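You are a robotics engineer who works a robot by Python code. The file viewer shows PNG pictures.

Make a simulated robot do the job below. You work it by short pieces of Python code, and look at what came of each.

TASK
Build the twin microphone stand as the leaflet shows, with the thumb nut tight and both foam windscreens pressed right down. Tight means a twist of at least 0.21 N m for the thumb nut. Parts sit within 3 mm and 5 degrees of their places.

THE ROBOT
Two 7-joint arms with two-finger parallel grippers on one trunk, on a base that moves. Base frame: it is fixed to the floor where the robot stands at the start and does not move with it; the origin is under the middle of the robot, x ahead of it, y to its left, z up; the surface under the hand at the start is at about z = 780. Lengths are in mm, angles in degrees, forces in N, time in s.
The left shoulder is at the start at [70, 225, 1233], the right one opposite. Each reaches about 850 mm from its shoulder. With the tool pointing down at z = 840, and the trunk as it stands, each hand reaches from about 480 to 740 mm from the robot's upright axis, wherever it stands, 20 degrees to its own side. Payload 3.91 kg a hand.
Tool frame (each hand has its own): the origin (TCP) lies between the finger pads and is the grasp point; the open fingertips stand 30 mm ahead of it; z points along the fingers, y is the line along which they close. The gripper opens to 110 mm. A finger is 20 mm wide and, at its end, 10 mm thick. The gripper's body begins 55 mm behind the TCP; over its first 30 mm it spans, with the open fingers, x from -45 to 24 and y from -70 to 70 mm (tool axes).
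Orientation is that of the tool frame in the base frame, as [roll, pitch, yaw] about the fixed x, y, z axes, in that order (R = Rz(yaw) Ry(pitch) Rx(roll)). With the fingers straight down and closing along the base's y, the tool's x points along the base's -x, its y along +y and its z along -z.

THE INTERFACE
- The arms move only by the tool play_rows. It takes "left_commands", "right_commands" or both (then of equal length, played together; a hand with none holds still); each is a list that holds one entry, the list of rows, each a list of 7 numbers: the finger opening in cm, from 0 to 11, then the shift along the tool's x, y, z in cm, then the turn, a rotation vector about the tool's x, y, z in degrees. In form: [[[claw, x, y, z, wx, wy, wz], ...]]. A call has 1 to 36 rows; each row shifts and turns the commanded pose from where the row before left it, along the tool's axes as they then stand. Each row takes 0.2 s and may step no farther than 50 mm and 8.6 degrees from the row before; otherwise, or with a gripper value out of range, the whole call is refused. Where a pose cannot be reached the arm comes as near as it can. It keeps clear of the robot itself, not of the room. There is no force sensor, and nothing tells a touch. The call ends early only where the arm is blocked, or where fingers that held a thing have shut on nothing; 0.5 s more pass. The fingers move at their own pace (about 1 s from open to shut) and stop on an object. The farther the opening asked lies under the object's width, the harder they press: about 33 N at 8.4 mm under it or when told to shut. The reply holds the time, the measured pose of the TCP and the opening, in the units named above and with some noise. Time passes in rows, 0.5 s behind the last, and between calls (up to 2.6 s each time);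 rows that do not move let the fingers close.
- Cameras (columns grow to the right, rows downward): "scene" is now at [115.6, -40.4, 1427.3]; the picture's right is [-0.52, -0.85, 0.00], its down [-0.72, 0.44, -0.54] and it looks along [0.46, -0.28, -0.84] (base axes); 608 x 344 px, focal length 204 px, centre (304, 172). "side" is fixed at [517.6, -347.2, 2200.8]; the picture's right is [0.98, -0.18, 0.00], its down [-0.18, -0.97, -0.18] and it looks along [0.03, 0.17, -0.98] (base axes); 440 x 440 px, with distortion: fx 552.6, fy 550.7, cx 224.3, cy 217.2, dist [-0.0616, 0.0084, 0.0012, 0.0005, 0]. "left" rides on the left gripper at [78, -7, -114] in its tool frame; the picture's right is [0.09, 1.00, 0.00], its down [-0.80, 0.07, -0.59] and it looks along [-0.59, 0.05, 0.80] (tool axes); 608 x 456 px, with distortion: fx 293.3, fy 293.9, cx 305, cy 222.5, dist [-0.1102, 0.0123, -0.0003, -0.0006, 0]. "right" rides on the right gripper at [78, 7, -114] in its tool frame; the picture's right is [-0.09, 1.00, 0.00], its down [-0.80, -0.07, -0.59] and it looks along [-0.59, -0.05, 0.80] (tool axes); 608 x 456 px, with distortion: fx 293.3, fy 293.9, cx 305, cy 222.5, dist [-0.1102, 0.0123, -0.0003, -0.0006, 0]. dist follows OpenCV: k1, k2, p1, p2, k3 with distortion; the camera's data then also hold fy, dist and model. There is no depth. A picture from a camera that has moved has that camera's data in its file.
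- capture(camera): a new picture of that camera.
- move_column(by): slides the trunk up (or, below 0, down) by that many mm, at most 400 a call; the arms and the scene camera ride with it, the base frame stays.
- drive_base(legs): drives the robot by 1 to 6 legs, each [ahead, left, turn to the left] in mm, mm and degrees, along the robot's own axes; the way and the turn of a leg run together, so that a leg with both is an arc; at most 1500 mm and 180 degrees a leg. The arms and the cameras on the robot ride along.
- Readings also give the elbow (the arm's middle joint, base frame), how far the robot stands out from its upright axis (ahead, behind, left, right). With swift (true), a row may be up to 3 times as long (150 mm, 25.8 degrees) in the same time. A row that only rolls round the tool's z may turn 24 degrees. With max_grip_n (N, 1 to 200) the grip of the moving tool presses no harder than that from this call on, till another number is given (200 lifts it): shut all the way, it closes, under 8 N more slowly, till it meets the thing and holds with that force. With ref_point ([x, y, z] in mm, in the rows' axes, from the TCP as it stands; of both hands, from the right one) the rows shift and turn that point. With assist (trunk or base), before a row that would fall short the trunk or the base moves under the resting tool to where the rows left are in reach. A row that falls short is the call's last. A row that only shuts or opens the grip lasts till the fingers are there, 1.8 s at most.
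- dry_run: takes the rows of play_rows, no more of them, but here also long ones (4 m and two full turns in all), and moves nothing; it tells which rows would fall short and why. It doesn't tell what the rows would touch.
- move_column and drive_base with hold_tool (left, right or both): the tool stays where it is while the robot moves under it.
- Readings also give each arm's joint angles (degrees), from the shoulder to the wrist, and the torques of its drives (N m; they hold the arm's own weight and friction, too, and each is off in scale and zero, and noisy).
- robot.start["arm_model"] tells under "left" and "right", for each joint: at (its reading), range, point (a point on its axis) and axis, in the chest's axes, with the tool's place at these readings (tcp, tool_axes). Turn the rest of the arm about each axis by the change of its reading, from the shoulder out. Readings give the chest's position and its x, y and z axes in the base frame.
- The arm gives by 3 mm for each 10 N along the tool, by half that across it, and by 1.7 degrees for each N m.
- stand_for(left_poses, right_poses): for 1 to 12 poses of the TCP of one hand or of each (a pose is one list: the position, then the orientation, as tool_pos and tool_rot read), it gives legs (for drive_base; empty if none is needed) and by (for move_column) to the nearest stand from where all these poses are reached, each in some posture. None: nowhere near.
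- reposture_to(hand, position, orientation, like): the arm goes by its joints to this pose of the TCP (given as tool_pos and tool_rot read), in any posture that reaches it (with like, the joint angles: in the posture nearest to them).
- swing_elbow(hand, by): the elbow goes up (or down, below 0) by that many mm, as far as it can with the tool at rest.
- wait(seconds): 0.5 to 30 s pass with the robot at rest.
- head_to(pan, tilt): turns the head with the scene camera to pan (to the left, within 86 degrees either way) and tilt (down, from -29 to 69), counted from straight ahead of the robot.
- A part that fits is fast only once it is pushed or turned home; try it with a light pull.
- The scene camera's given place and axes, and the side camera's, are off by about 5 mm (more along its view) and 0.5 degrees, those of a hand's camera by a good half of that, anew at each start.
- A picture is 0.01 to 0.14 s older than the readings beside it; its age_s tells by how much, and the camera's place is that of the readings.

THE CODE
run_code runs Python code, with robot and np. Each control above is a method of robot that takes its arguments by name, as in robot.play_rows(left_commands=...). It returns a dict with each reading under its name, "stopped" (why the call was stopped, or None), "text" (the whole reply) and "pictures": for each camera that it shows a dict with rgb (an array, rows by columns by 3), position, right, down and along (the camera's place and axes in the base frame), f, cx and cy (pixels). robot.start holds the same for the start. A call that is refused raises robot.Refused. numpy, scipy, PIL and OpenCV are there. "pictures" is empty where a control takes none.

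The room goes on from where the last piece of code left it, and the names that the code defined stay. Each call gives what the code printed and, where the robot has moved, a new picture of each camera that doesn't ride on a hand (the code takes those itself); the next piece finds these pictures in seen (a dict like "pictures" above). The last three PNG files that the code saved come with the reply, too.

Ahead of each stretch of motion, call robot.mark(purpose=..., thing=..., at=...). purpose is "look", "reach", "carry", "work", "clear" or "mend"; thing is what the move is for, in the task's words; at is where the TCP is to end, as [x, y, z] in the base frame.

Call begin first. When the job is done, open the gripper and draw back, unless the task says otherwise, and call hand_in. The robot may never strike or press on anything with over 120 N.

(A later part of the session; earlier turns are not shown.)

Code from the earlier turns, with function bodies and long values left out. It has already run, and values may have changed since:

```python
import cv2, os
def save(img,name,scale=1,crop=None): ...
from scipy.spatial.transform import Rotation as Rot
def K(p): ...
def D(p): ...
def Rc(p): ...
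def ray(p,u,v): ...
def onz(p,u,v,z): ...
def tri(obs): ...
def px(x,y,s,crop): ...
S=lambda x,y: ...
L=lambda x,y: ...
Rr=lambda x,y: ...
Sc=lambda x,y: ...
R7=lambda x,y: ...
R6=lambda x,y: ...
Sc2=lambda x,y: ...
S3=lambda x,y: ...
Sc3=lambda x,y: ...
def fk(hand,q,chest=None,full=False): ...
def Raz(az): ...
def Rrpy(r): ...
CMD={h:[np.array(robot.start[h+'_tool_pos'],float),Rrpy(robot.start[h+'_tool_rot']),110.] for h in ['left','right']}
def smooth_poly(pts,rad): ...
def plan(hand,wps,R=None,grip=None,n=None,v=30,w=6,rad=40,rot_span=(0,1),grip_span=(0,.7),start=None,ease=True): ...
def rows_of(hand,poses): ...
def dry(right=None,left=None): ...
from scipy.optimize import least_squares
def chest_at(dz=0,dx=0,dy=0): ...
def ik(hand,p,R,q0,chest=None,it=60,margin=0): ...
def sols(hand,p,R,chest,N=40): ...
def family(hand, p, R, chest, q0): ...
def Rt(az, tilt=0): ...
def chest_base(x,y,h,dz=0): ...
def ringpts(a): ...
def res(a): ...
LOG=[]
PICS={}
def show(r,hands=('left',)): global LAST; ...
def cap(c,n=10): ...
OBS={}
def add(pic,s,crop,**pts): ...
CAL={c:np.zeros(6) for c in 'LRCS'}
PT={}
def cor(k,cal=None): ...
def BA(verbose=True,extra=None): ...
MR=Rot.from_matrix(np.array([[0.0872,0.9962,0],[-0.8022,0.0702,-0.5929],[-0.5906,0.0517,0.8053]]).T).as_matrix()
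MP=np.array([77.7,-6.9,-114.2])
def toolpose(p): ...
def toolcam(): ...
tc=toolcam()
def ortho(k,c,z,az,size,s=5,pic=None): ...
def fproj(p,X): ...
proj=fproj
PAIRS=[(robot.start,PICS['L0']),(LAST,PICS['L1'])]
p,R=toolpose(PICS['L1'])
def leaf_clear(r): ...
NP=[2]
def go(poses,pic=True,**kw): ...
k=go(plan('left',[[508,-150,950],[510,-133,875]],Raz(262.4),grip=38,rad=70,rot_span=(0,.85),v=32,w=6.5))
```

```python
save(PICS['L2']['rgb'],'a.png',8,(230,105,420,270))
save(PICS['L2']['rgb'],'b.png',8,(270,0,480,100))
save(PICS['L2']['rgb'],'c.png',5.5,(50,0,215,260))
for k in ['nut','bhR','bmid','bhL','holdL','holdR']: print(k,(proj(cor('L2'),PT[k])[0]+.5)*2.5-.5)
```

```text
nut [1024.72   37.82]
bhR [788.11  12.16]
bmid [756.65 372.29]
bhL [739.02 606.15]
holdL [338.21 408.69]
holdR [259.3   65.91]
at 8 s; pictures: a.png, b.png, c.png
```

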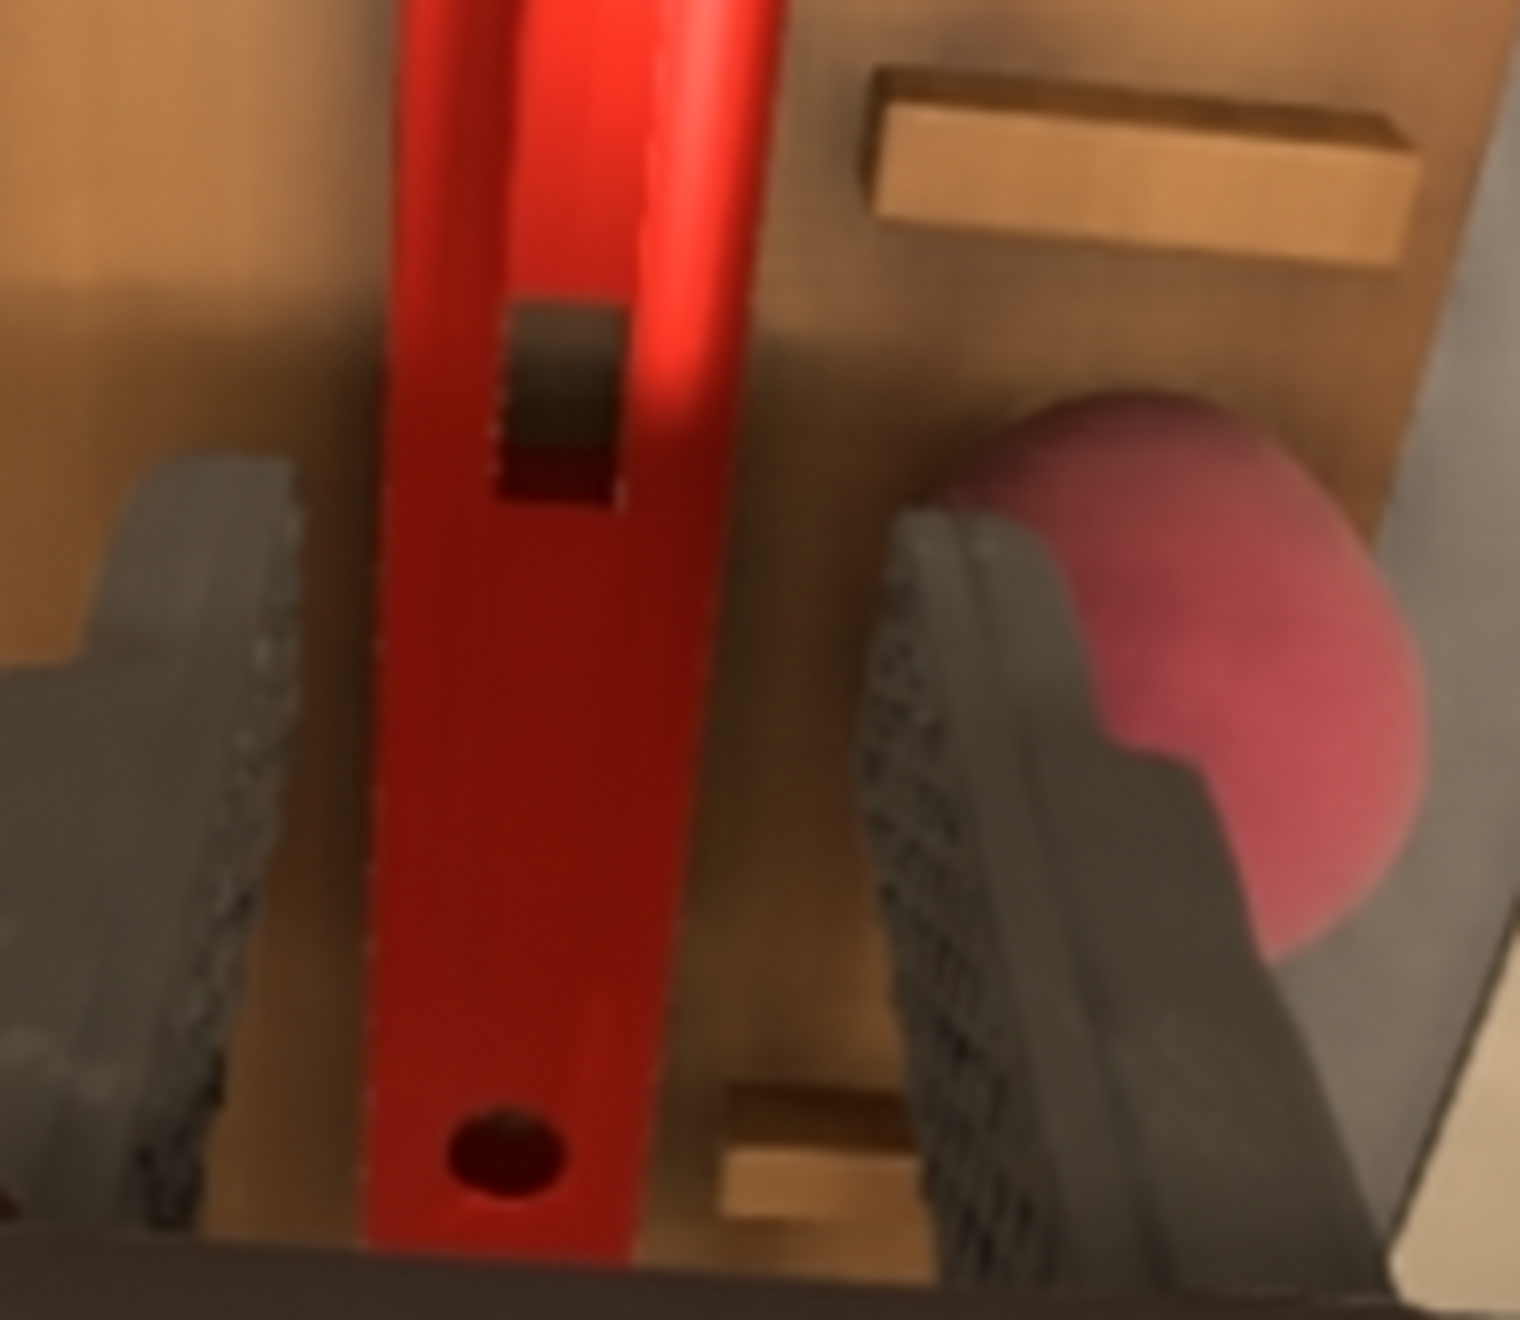

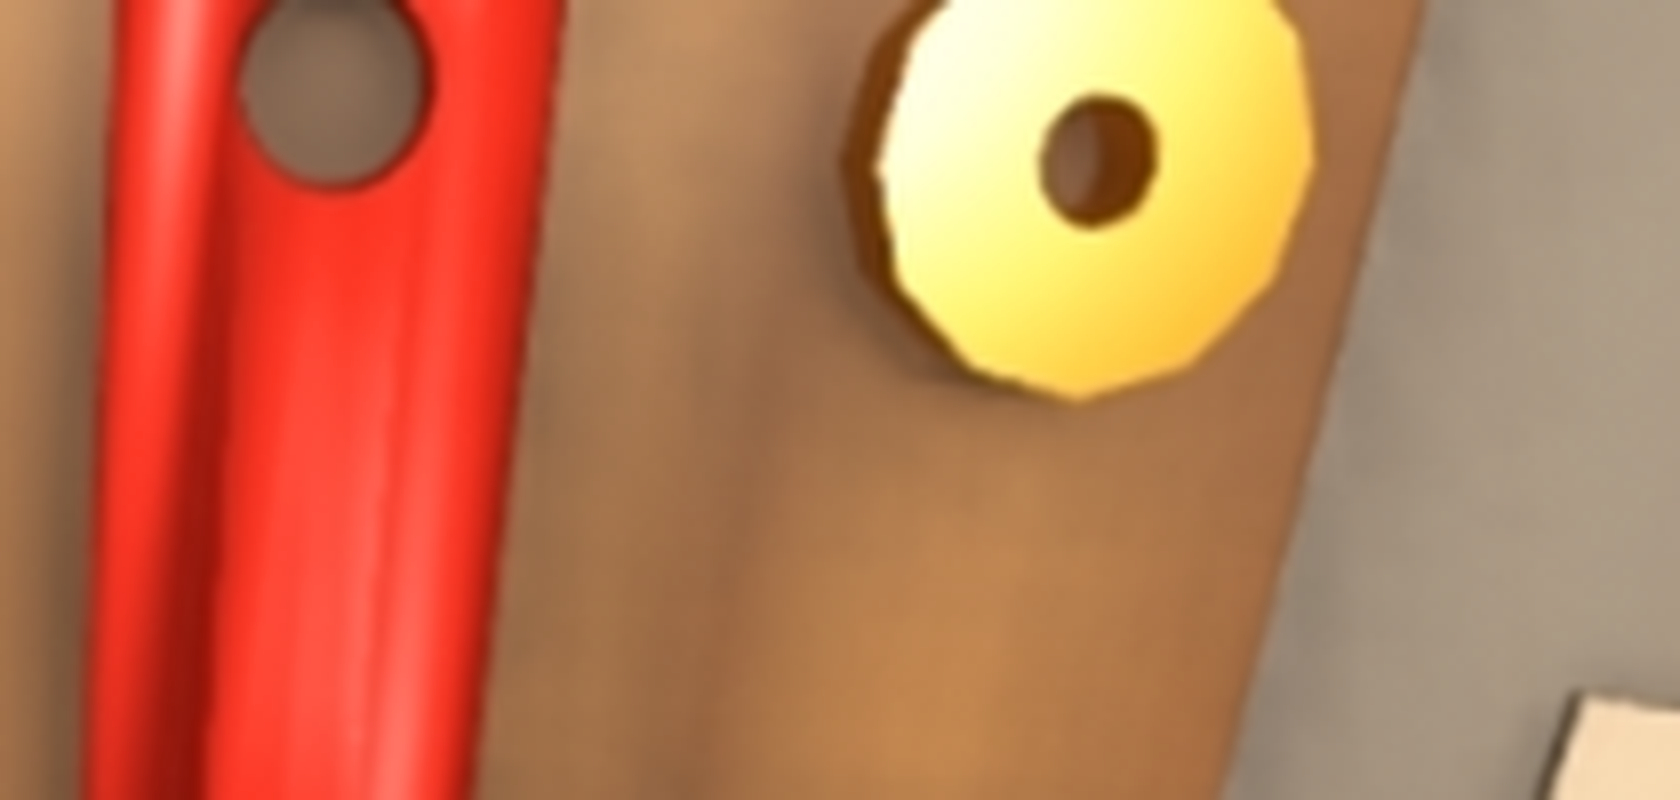

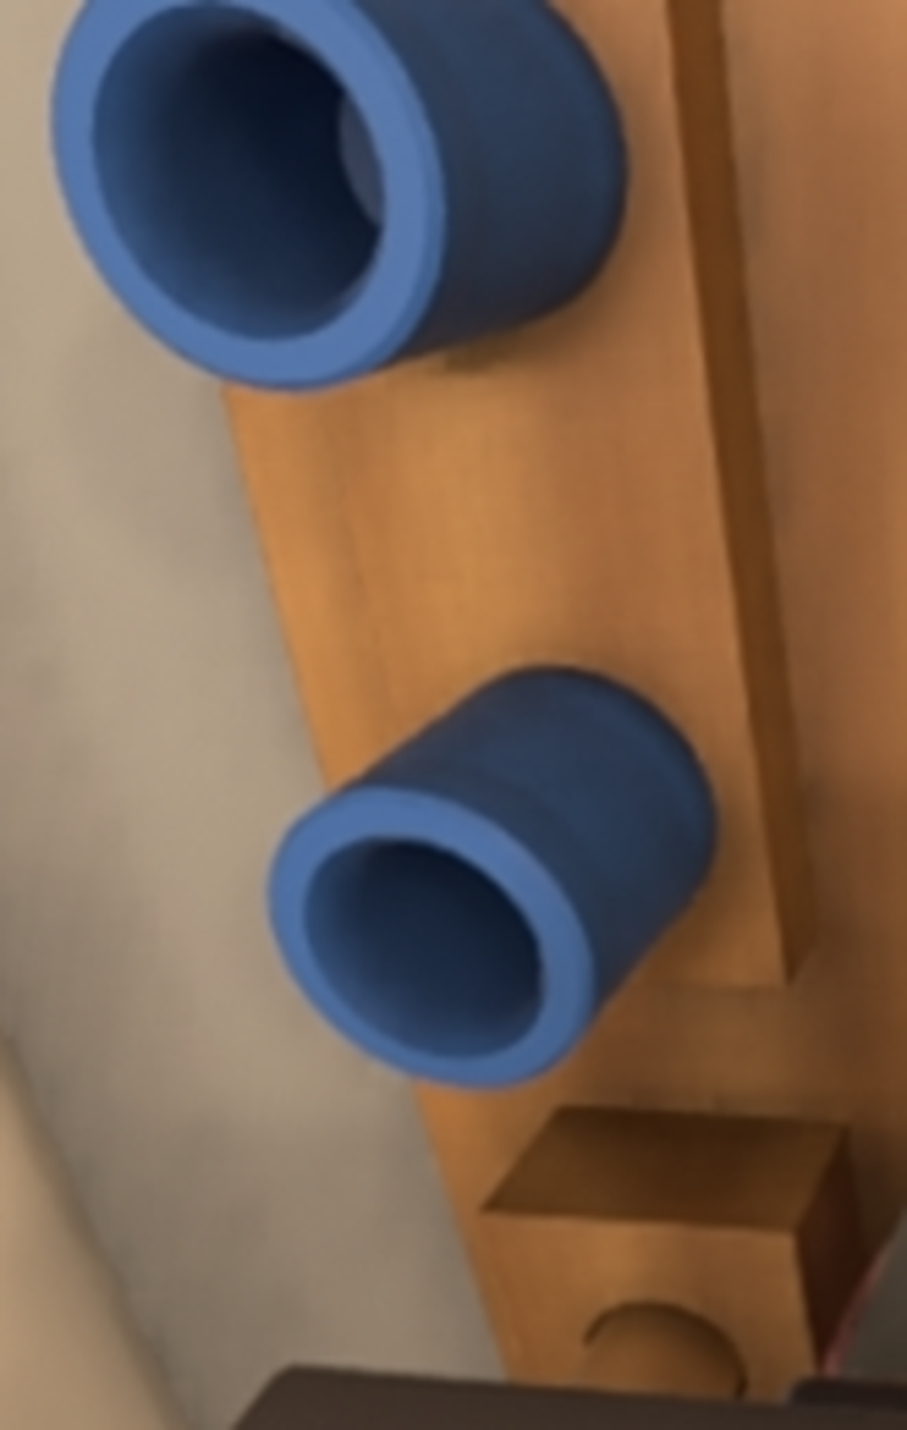

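```python
add('L2',8,(230,105),bmid=(562,406),bhL=(507,1154),rib1a=(887,100),rib1b=(872,217),rib2a=(722,1150))
add('L2',8,(270,0),bhR=(337,85),nut=(1099,161))
add('L2',5.5,(50,0),holdR=(240,175),holdL=(424,948))
add('L2',2.5,(0,0),foot=(1169,218),ribtip=(1107,486))
add('L1',2,(0,0),foot=(912,153),ribtip=(1012,155))
add('R0',2,(0,0),foot=(892,186),ribtip=(1011,181))
add('L0',2,(0,0),foot=(467,76))
add('L0',6,(170,40),rib1a=(435,388),rib1b=(472,393),rib2a=(864,482));add('L1',7,(370,85),rib1a=(606,356),rib1b=(641,360),rib2a=(1015,411))
def toolcam(cal=None):
    p=dict(PICS['L1']);c=(cal or CAL)['L'];p['position']=MP+MR@c[:3];R=MR@Rot.from_rotvec(np.radians(c[3:])).as_matrix();p['right'],p['down'],p['along']=R.T;return p
SYM=[(px(297,460,8,(230,105)),px(897,508,8,(230,105))),(px(293,683,2.5,(0,0)),px(1220,738,2.5,(0,0))),(px(505,701,2.5,(0,0)),px(1030,732,2.5,(0,0))),(px(257,622,2.5,(0,0)),px(1251,685,2.5,(0,0))),(px(394,316,2,(0,0)),px(815,351,2,(0,0))),(px(80,660,8,(230,105)),px(1112,742,8,(230,105)))]
def symres(cal,out=False):
    tc=toolcam(cal);rs=[];Xs=[]
    for a,b in SYM:
        o1,d1=ray(tc,*a);o2,d2=ray(tc,*b);o2=o2*[1,-1,1];d2=d2*[1,-1,1]
        n=np.cross(d1,d2);n/=np.linalg.norm(n);rs.append((o2-o1)@n)
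        t=np.linalg.lstsq(np.stack([d1,-d2],1),o2-o1,rcond=None)[0];Xs.append(o1+t[0]*d1)
    return (np.array(rs),np.array(Xs)) if out else np.array(rs)
print(symres(CAL,True))
BA()
print(symres(CAL,True))
```

```text
(array([ 0.1 ,  0.46,  0.22,  0.54, -0.28, -0.08]), array([[ -9.02, -26.13,  73.47],
       [ 21.08, -50.26, -62.64],
       [ 22.3 , -27.01, -63.56],
       [ 19.69, -60.48, -52.67],
       [-20.23, -83.38,  96.04],
       [ -0.26, -34.61,  21.93]]))
L [ 1.4  -2.01  0.88 -0.24 -0.09 -0.12] +- [0.6  1.15 1.26 0.13 0.07 0.04]
R [ 1.35  2.1  -0.19  0.12 -0.1   0.09] +- [0.78 1.15 1.23 0.13 0.11 0.05]
C [ 2.19 -1.97  0.83  0.02  0.14  0.18] +- [3.18 3.07 1.96 0.24 0.23 0.14]
S [ 0.54  0.4  -9.57  0.04  0.24  0.08] +- [3.59 3.45 2.57 0.14 0.15 0.09]
nut [ 447.35 -205.95  800.66] [0.47 0.41 1.61]
bhR [ 499.63 -211.73  797.2 ] [0.46 0.42 1.75]
bmid [ 511.09 -126.33  797.88] [0.45 0.5  1.67]
bhL [521.77 -42.27 799.01] [0.46 0.56 1.72]
holdL [ 607.72 -142.19  843.  ] [0.71 0.59 1.73]
holdR [ 598.33 -212.59  842.59] [0.76 0.51 1.83]
micR [616.92 -61.87 900.18] [0.6  0.54 1.75]
micL [626.35   7.6  899.06] [0.65 0.6  1.78]
tray1 [ 418.5  -233.01  781.63] [0.55 0.49 1.72]
tray3 [ 637.11 -261.49  782.88] [0.98 0.63 2.09]
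tray4 [676.17  37.36 780.8 ] [1.24 0.87 2.78]
bc1 [ 438.99 -344.33  791.47] [0.56 0.56 1.77]
bc2 [ 350.12 -485.06  794.5 ] [0.52 0.52 1.61]
tray2 [458.    65.46 781.86] [0.57 0.8  1.91]
bar1 [ 484.14 -229.13  791.55] [0.63 0.52 1.74]
bar2 [510.28 -20.62 794.96] [0.67 0.7  1.84]
bar3 [539.33 -23.99 795.79] [0.66 0.68 1.85]
bar4 [ 511.52 -232.18  798.2 ] [0.69 0.52 1.74]
bc3 [ 344.82 -285.35  793.81] [0.47 0.55 1.76]
stud [ 347.55 -384.77  901.54] [0.35 0.44 1.56]
post1 [ 365.34 -376.54  879.52] [0.36 0.46 1.58]
post2 [ 347.6  -365.11  879.01] [0.38 0.48 1.6 ]
post3 [ 329.84 -393.33  879.12] [0.36 0.44 1.56]
post4 [ 347.59 -404.45  879.57] [0.36 0.45 1.55]
rib1a [ 483.37 -150.84  797.05] [0.47 0.51 1.78]
rib1b [ 484.41 -141.08  796.64] [0.47 0.49 1.72]
rib2a [498.67 -40.17 798.21] [0.47 0.6  1.7 ]
foot [ 394.97 -164.94  783.21] [0.48 0.5  1.61]
ribtip [394.88 -80.81 782.91] [0.46 0.57 1.64]
{'C0': (0.32, 'tray3', 0.6), 'L0': (0.54, 'holdL', 2.0), 'L1': (0.35, 'rib2a', 1.0), 'L2': (0.44, 'bhL', 1.2), 'R0': (0.36, 'holdR', 1.1), 'R1': (0.43, 'post2', 1.0), 'S0': (0.18, 'holdL', 0.4)}
(array([ 0.08,  0.14,  0.05,  0.22, -0.2 , -0.1 ]), array([[  7.51, -21.07,  37.84],
       [ 25.38, -46.44, -65.79],
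       [ 24.93, -25.69, -65.36],
       [ 25.47, -54.45, -58.02],
       [  2.96, -63.44,  46.5 ],
       [ 11.12, -29.47,   2.4 ]]))
at 8 s; pictures: none, as the robot has not moved
```

```python
PP={}
def cor(k,cal=None,pp=None):
    p=dict(PICS[k]);c=(cal or CAL)[k[0]];R=Rot.from_matrix(Rc(p)).as_matrix();pos=np.array(p['position'],float)
    e=(PP if pp is None else pp).get(k)
    if e is not None:
        piv=pos+R@np.array([0,-5,138.]) if k[0] in 'LR' else pos
        dR=Rot.from_rotvec(np.radians(e[3:])).as_matrix();pos=piv+dR@(pos-piv)+e[:3];R=dR@R
    p['position']=pos+R@c[:3];R=R@Rot.from_rotvec(np.radians(c[3:])).as_matrix();p['right'],p['down'],p['along']=R.T
    return p
FT=[([9.5,-19,29.5],px(297,460,8,(230,105))),([9.5,19,29.5],px(897,508,8,(230,105))),([9.5,-55,29.5],px(396,316,2,(0,0))),([9.5,55,29.5],px(814,351,2,(0,0)))]
def ftres(cal):
    tc=toolcam(cal);r=[]
    for X,uv in FT:
        o,d=ray(tc,*uv);r.append((o+d*(X[2]-o[2])/d[2]-X)[:2])
    return np.array(r)
def BA(verbose=True,sp=.5,sr=.08,only=None):
    names=[k for k in OBS if len(OBS[k])>1];pics=sorted({p for k in names for p in OBS[k]});mp=[p for p in pics if p[0] in 'LR']
    x0=np.r_[np.concatenate([CAL[c] for c in 'LRCS']),np.concatenate([PP.get(p,np.zeros(6)) for p in mp]),np.concatenate([tri([(cor(p),*uv) for p,uv in OBS[k].items()])[0] for k in names])]
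    idx={p:[i for i,k in enumerate(names) if p in OBS[k]] for p in pics};uv={p:np.array([OBS[names[i]][p] for i in idx[p]]) for p in pics}
    pri=np.r_[[2,2,2,.2,.2,.2]*2,[4,4,6,.4,.4,.4]*2,[sp,sp,sp,sr,sr,sr]*len(mp)];n0=len(pri)
    def f(x,split=False):
        cal={c:x[6*i:6*i+6] for i,c in enumerate('LRCS')};pp={p:x[24+6*i:30+6*i] for i,p in enumerate(mp)};X=x[n0:].reshape(-1,3)
        rs={p:(proj(cor(p,cal,pp),X[idx[p]])-uv[p]) for p in pics}
        if split:return rs
        fr=ftres(cal)
        return np.r_[np.concatenate([v.ravel() for v in rs.values()])/.3,x[:n0]/pri,fr[:,0].mean()/1.0,fr[:2,1].mean()/.15]
    s=least_squares(f,x0,loss='soft_l1',f_scale=2,x_scale='jac',max_nfev=15);sd=np.sqrt(np.diag(np.linalg.inv(s.jac.T@s.jac)))
    for i,c in enumerate('LRCS'):CAL[c]=s.x[6*i:6*i+6];print(c,CAL[c],'+-',sd[6*i:6*i+6])
    for i,p in enumerate(mp):PP[p]=s.x[24+6*i:30+6*i];print(p,PP[p])
    for i,k in enumerate(names):
        PT[k]=s.x[n0+3*i:n0+3+3*i]
        if verbose and (only is None or k in only):print(k,PT[k],sd[n0+3*i:n0+3+3*i])
    rs=f(s.x,True);print('cost',s.cost,'ft',ftres(CAL).ravel())
    print({p:(round(float(np.sqrt((v**2).mean())),2),names[idx[p][np.abs(v).max(1).argmax()]],round(float(np.abs(v).max()),1)) for p,v in rs.items()})
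BA()
def Z(k,x,y,s,c,z): return onz(cor(k),*px(x,y,s,c),z)
zb=PT['bmid'][2]
c=(230,105)
print('slot',[Z('L2',x,y,8,c,zb) for x,y in [(508,300),(630,305),(617,508),(495,500)]])
print('edges',[Z('L2',x,y,8,c,zb) for x,y in [(403,0),(788,0),(364,1240),(636,1255)]])
o,d=ray(cor('L2'),*px(560,449,8,c));f=Z('L2',556,504,8,c,zb);print('bar bottom',o+d*(f[1]-o[1])/d[1])
```

```text
L [ 1.25 -0.28  1.3  -0.12  0.01 -0.04] +- [0.35 0.81 1.2  0.11 0.1  0.1 ]
R [ 2.02  1.77 -0.44 -0.13  0.01  0.06] +- [0.91 1.1  1.21 0.13 0.11 0.1 ]
C [ 1.52 -2.54  3.39  0.03  0.09  0.39] +- [3.11 3.05 1.97 0.24 0.23 0.15]
S [ 0.78  0.08 -2.11  0.04  0.19 -0.08] +- [3.58 3.43 2.86 0.14 0.15 0.12]
L0 [ 0.15 -0.72  0.67 -0.19 -0.03  0.04]
L1 [-0.17  0.55 -0.08  0.09 -0.01 -0.03]
L2 [-0.07  0.08 -0.7  -0.01  0.04 -0.01]
R0 [-0.2   0.26  0.2   0.04  0.    0.03]
R1 [ 0.25 -0.19 -0.11 -0.04 -0.01 -0.04]
nut [ 447.82 -204.8   803.62] [0.53 0.57 1.54]
bhR [ 499.4  -210.51  801.73] [0.54 0.59 1.77]
bmid [ 510.61 -126.66  802.06] [0.53 0.66 1.66]
bhL [521.24 -43.07 802.49] [0.58 0.78 1.68]
holdL [ 605.68 -142.08  845.32] [0.75 0.7  1.63]
holdR [ 596.74 -211.15  844.6 ] [0.87 0.65 1.79]
micR [615.8  -62.59 903.84] [0.81 0.74 1.7 ]
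micL [624.48   6.36 903.37] [0.84 0.84 1.69]
tray1 [ 418.64 -232.47  786.52] [0.6  0.62 1.72]
tray3 [ 635.95 -260.16  786.72] [1.07 0.78 2.08]
tray4 [673.63  35.6  786.65] [1.37 1.15 2.86]
bc1 [ 439.97 -343.21  792.76] [0.69 0.62 1.67]
bc2 [ 351.59 -483.8   793.64] [0.79 0.7  1.69]
tray2 [457.52  63.34 787.56] [0.71 1.08 1.93]
bar1 [ 483.71 -228.53  796.33] [0.67 0.64 1.76]
bar2 [509.26 -21.86 800.29] [0.74 0.88 1.84]
bar3 [538.19 -25.1  801.07] [0.77 0.88 1.86]
bar4 [ 510.8  -231.53  802.92] [0.71 0.65 1.78]
bc3 [ 346.13 -283.6   792.99] [0.65 0.68 1.85]
stud [ 348.56 -383.49  901.15] [0.62 0.58 1.52]
post1 [ 366.48 -375.19  879.15] [0.63 0.58 1.57]
post2 [ 348.63 -363.75  878.45] [0.62 0.58 1.58]
post3 [ 330.92 -392.06  878.65] [0.63 0.59 1.54]
post4 [ 348.73 -403.18  879.17] [0.65 0.59 1.54]
rib1a [ 483.47 -150.81  801.29] [0.52 0.65 1.71]
rib1b [ 484.5  -141.3   800.98] [0.52 0.64 1.68]
rib2a [498.61 -41.23 801.11] [0.56 0.79 1.69]
foot [ 395.71 -164.23  785.69] [0.55 0.63 1.58]
ribtip [395.4  -80.16 784.83] [0.56 0.74 1.66]
cost 53.76044735492488 ft [ 0.41 -0.99  0.46  0.96  0.11 -1.58 -0.28  1.36]
{'C0': (0.21, 'tray3', 0.5), 'L0': (0.21, 'holdL', 0.7), 'L1': (0.21, 'foot', 0.6), 'L2': (0.24, 'foot', 1.0), 'R0': (0.21, 'foot', 1.0), 'R1': (0.2, 'post2', 0.5), 'S0': (0.11, 'bhR', 0.2)}
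slot [array([ 514.48, -136.08,  802.06]), array([ 504.45, -135.13,  802.06]), array([ 506.37, -116.72,  802.06]), array([ 516.9 , -118.04,  802.06])]
edges [array([ 520.83, -160.79,  802.06]), array([ 491.22, -159.3 ,  802.06]), array([537.88, -30.99, 802.06]), array([508.36, -27.16, 802.06])]
bar bottom [ 511.4  -117.38  790.84]
at 8 s; pictures: none, as the robot has not moved
```

```python
def est(i=-1):
    r,pic=PAIRS[i];p,R=toolpose(pic)
    return (p+np.array(r['left_tool_pos']))/2,Rot.from_matrix(np.array([R,Rrpy(r['left_tool_rot'])])).mean().as_matrix()
def rebase(a=1.,ar=None):
    ar=a if ar is None else ar
    p,R=est();c=CMD['left'];c[0]=c[0]+a*(p-c[0]);c[1]=Rot.from_rotvec(ar*Rot.from_matrix(R@c[1].T).as_rotvec()).as_matrix()@c[1]
rebase(1,.8)
a=np.radians(-7.45);EU=np.array([np.cos(a),np.sin(a),0]);EV=np.array([-np.sin(a),np.cos(a),0]);EZ=np.array([0,0,1.])
g=np.array([510.5,-126.6,0])+1.5*EU-4*EV
k=go(plan('left',[g+EZ*838],Raz(262.55),n=5))
save(PICS[k]['rgb'],'a.png',5,(160,40,460,280))
```

```text
t 9.3 stopped: None
left [512.2, -130.6, 839.2] [-180.0, -0.2, -97.5] grip 38.0 | cmd [ 511.47 -130.76  838.  ] 
  q [96.3, 33.3, -125.5, 84.7, -58.1, 8.0, -127.5] tau [16.34, -1.39, 7.38, -1.22, 0.17, 0.02, -0.11] elbow [343.4, 50.4, 1250.5] chest [-31.6, -272.6, 1233.8]
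  L3 tool by cam [ 511.62 -129.94  837.8 ] dev [ 0.15  0.82 -0.2 ] rot dev (base) [-0.14  0.13  0.12] leaflet 137
at 9 s; pictures: scene, side, a.png
```

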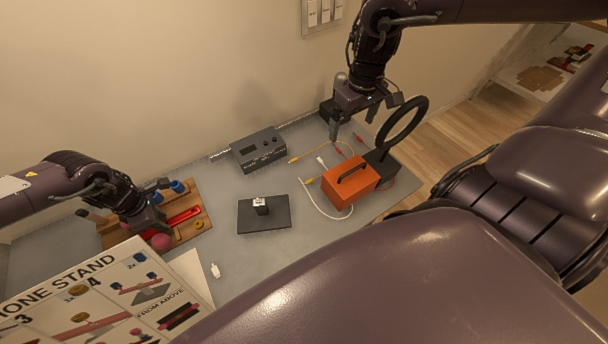

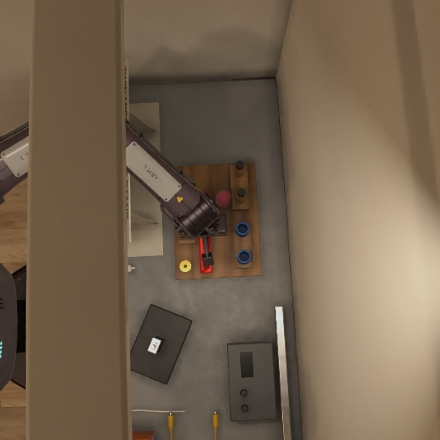

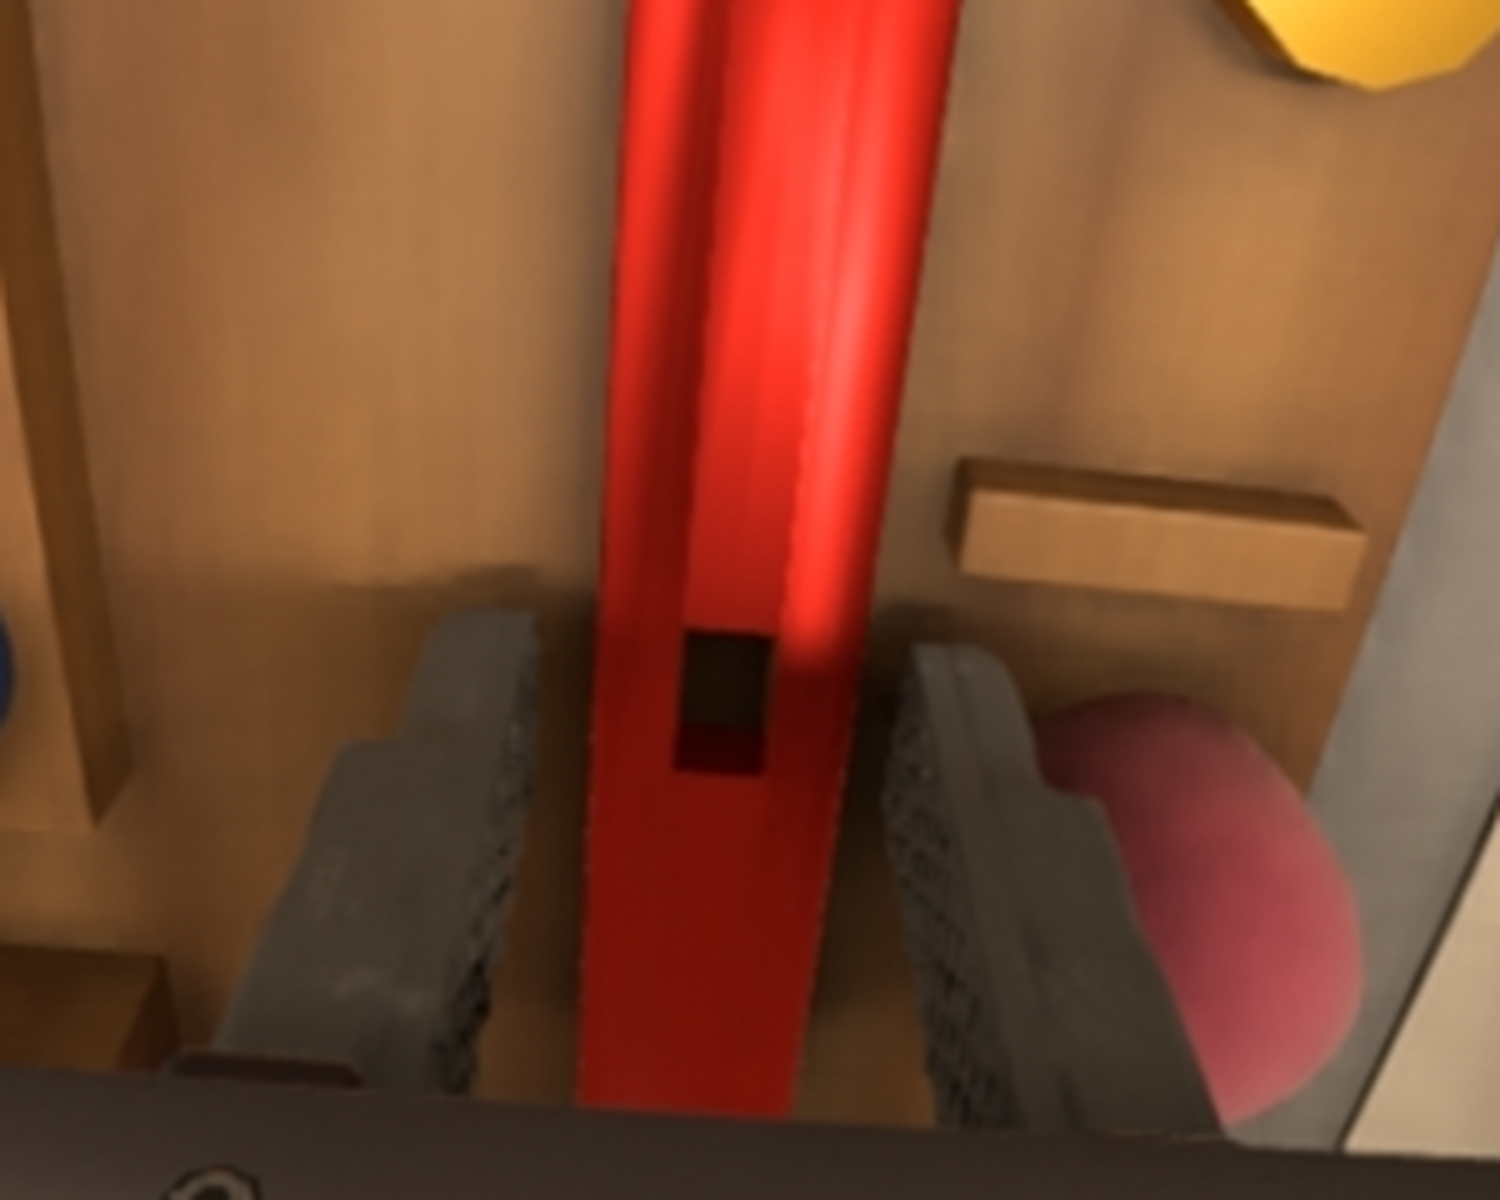

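```python
add('L3',5,(160,40),bmid=(725,704),rib1a=(972,488),rib1b=(960,573),rib1c=(1367,536),rib1d=(1345,611),sl1=(685,630),sl2=(776,635),sl3=(763,776),sl4=(674,771),blk1=(92,830),blk2=(163,959))
add('L2',8,(230,105),rib1c=(1420,153),rib1d=(1398,268),sl1=(508,300),sl2=(630,305),sl3=(615,506),sl4=(497,500))
add('L2',5.5,(50,0),blk1=(786,989),blk2=(848,1128))
add('L2',8,(270,0),nutv=(1079,402));add('L3',5,(160,40),nutv=(1376,92))
add('L1',7,(370,85),blk2=(738,733));add('L0',6,(170,40),blk2=(681,779),blk1=(570,778))
BA(only=['bmid','sl1','sl2','sl3','sl4','tray1','nut','blk2','stud'])
zb=PT['bmid'][2];g=PT['bmid']*[1,1,0]+1.0*EU-4*EV
ps=plan('left',[g+EZ*(zb+20)],n=3)
ps.append([ps[-1][0],ps[-1][1],0])
k=go(ps)
save(PICS[k]['rgb'],'a.png',5,(160,40,460,280))
```

```text
L [ 1.42 -0.19  1.52 -0.1  -0.04 -0.08] +- [0.34 0.8  1.19 0.1  0.1  0.1 ]
R [ 2.1   1.84 -0.35 -0.12 -0.03  0.05] +- [0.91 1.09 1.21 0.13 0.11 0.1 ]
C [ 1.54 -2.47  3.48  0.04  0.11  0.38] +- [3.11 3.04 1.95 0.24 0.23 0.15]
S [ 0.9   0.1  -2.38  0.03  0.19 -0.05] +- [3.58 3.43 2.76 0.14 0.15 0.12]
L0 [ 0.16 -0.69  0.64 -0.17 -0.04  0.04]
L1 [-0.13  0.56 -0.01  0.1  -0.   -0.05]
L2 [-0.   -0.31 -0.73 -0.03  0.04 -0.05]
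L3 [-0.13  0.38 -0.04  0.02 -0.03  0.07]
R0 [-0.19  0.24  0.17  0.03  0.01  0.03]
R1 [ 0.25 -0.17 -0.09 -0.04 -0.01 -0.04]
nut [ 447.86 -205.06  803.4 ] [0.43 0.54 1.46]
bmid [ 510.65 -126.9   801.9 ] [0.4  0.63 1.53]
tray1 [ 418.66 -232.75  786.33] [0.51 0.59 1.64]
stud [ 348.6  -383.65  901.04] [0.57 0.55 1.5 ]
sl1 [ 514.52 -137.18  803.95] [0.44 1.58 3.68]
sl2 [ 504.61 -136.32  804.19] [0.4  1.55 3.57]
sl3 [ 506.56 -118.03  803.47] [0.4  1.72 3.26]
sl4 [ 516.81 -119.04  803.34] [0.45 1.73 3.32]
blk2 [591.11 -84.53 791.49] [0.61 0.81 1.67]
cost 62.892720585358255 ft [ 0.35 -0.96  0.41  0.95  0.02 -1.54 -0.31  1.28]
{'C0': (0.22, 'tray3', 0.6), 'L0': (0.21, 'holdL', 0.8), 'L1': (0.23, 'foot', 0.6), 'L2': (0.2, 'foot', 0.9), 'L3': (0.11, 'rib1c', 0.2), 'R0': (0.22, 'foot', 1.0), 'R1': (0.2, 'post2', 0.5), 'S0': (0.12, 'bmid', 0.2)}
t 10.9 stopped: None
left [510.7, -130.4, 822.6] [-179.9, 0.2, -97.2] grip 29.2 | cmd [ 511.12 -131.    821.9 ] 
  q [94.2, 32.2, -126.0, 83.1, -56.9, 7.0, -127.5] tau [17.88, -0.37, 7.57, -0.63, 0.07, -0.03, -0.05] elbow [345.3, 50.4, 1240.1] chest [-31.4, -272.6, 1233.7]
  L4 tool by cam [ 511.02 -129.57  821.91] dev [-0.1   1.42  0.01] rot dev (base) [ 0.44 -0.15  0.22] leaflet 126
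at 11 s; pictures: scene, side, a.png
```

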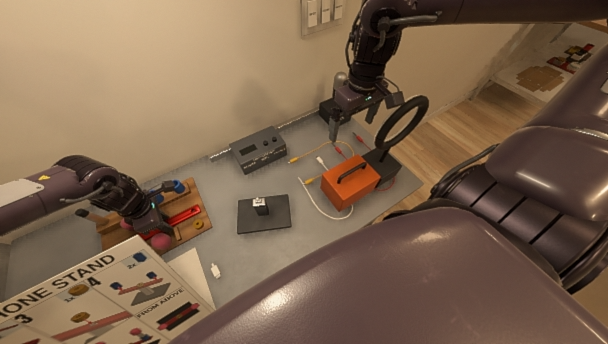

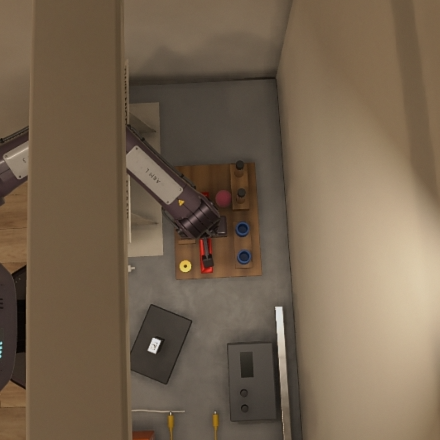

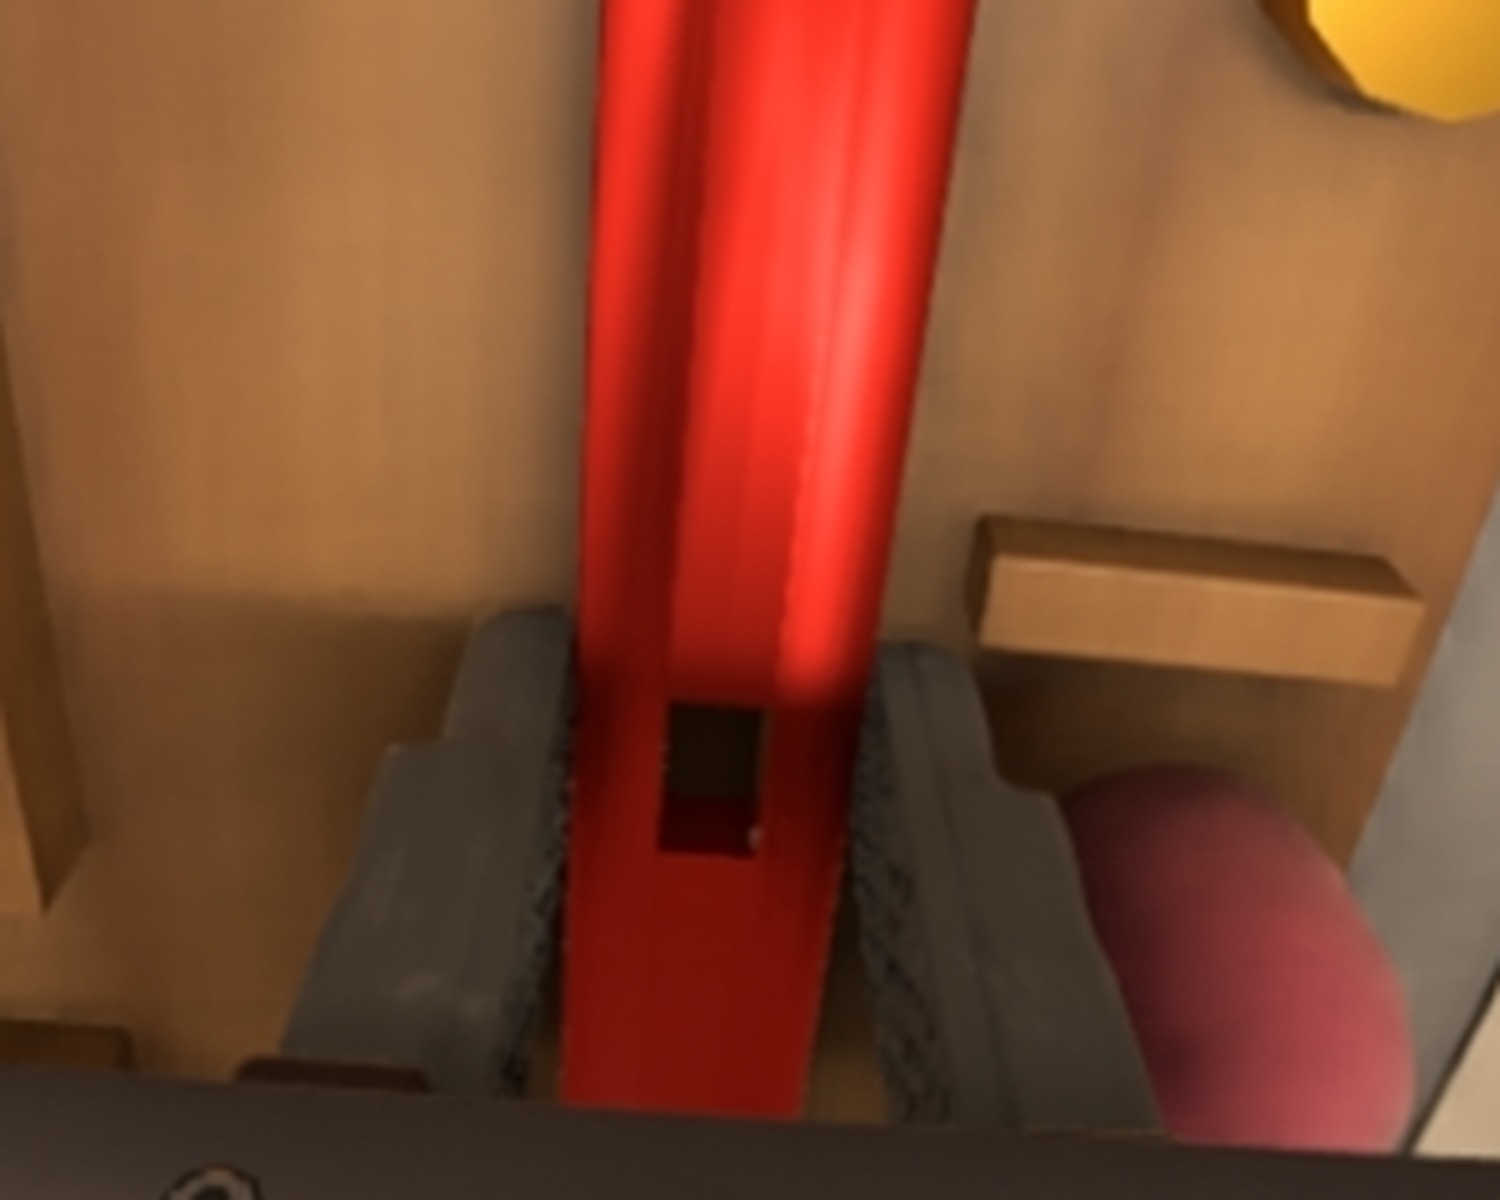

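```python
add('L4',5,(160,40),rib1a=(994,554),rib1b=(980,647),rib1c=(1425,604),rib1d=(1396,688),blk1=(43,913),blk2=(126,1029),nutv=(1453,124))
def azv(a): a=np.radians(a);return np.array([np.cos(a),np.sin(a),0])
ST=np.array([348.7,-383.6,0]);AZ=237.7
robot.mark(purpose='carry',thing='red cross bar',at=[347,-386,910])
w=ST-42*azv(AZ)+30*azv(AZ+90)+EZ*950
k=go(plan('left',[CMD['left'][0]*[1,1,0]+EZ*945,w],Raz(AZ),rad=70,rot_span=(.3,1),v=28))
save(PICS[k]['rgb'],'a.png',2.5)
```

```text
t 14.6 stopped: None
left [396.3, -364.4, 949.9] [-180.0, 0.1, -122.4] grip 29.2 | cmd [ 396.5  -364.13  950.  ] 
  q [105.1, 5.2, -110.9, 92.6, -69.7, 13.8, -117.3] tau [16.43, 1.33, 8.98, -1.29, 0.11, 0.1, -0.01] elbow [353.6, -91.3, 1304.3] chest [-31.7, -275.1, 1232.5]
  L5 tool by cam [ 397.56 -364.93  947.94] dev [ 1.06 -0.8  -2.06] rot dev (base) [ 0.08 -0.23 -0.09] leaflet 205
at 15 s; pictures: scene, side, a.png
```

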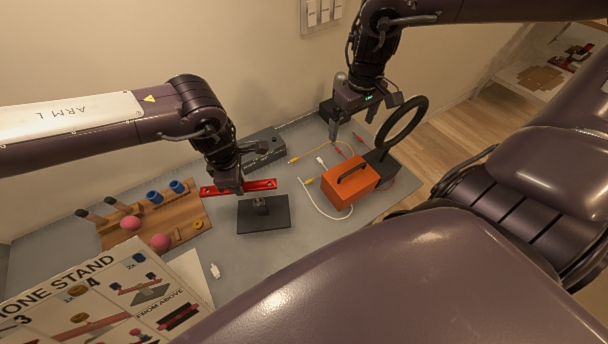

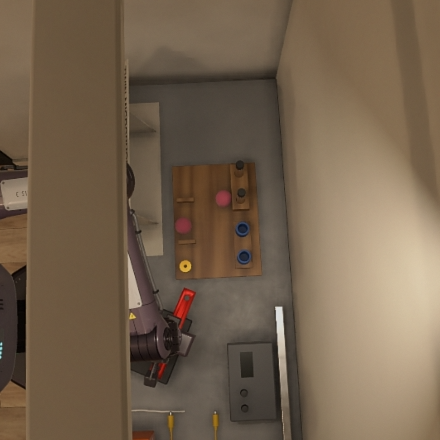

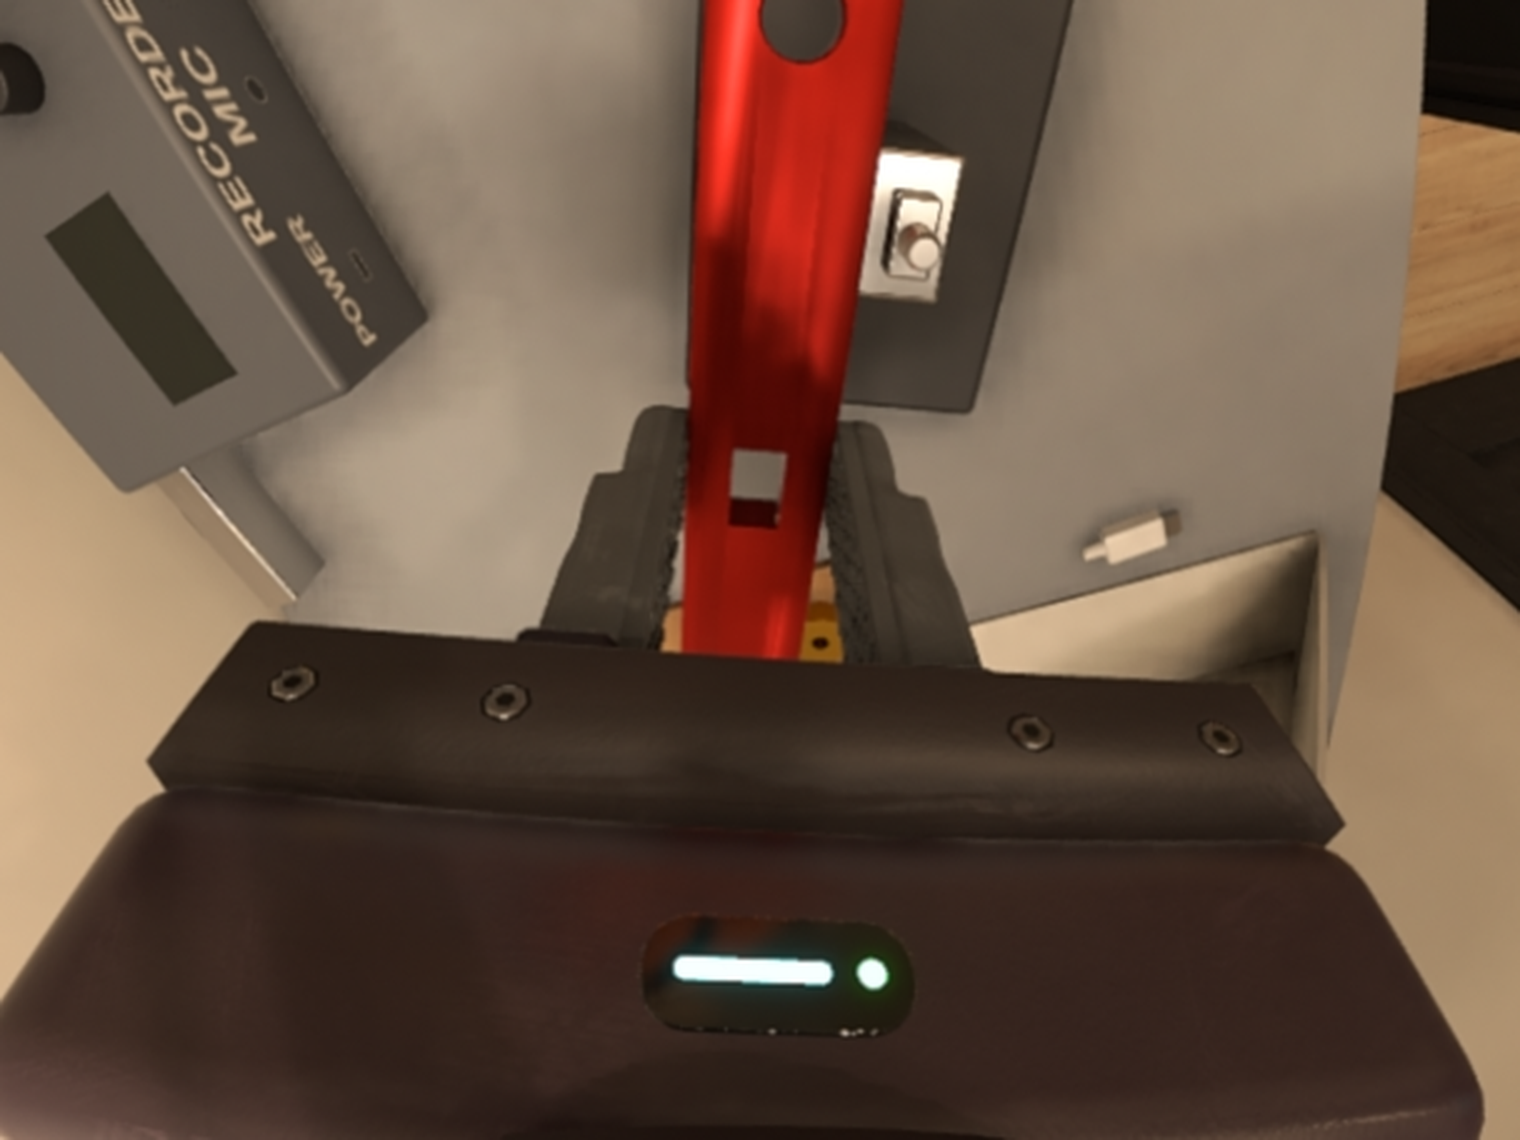

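```python
save(PICS['L5']['rgb'],'a.png',14,(330,50,400,130))
save(PICS['L5']['rgb'],'b.png',5,(240,0,380,270))
PICS['R5']=cap('right');save(PICS['R5']['rgb'],'c.png',8,(440,10,608,160))
```

```text
at 15 s; pictures: a.png, b.png, c.png
```

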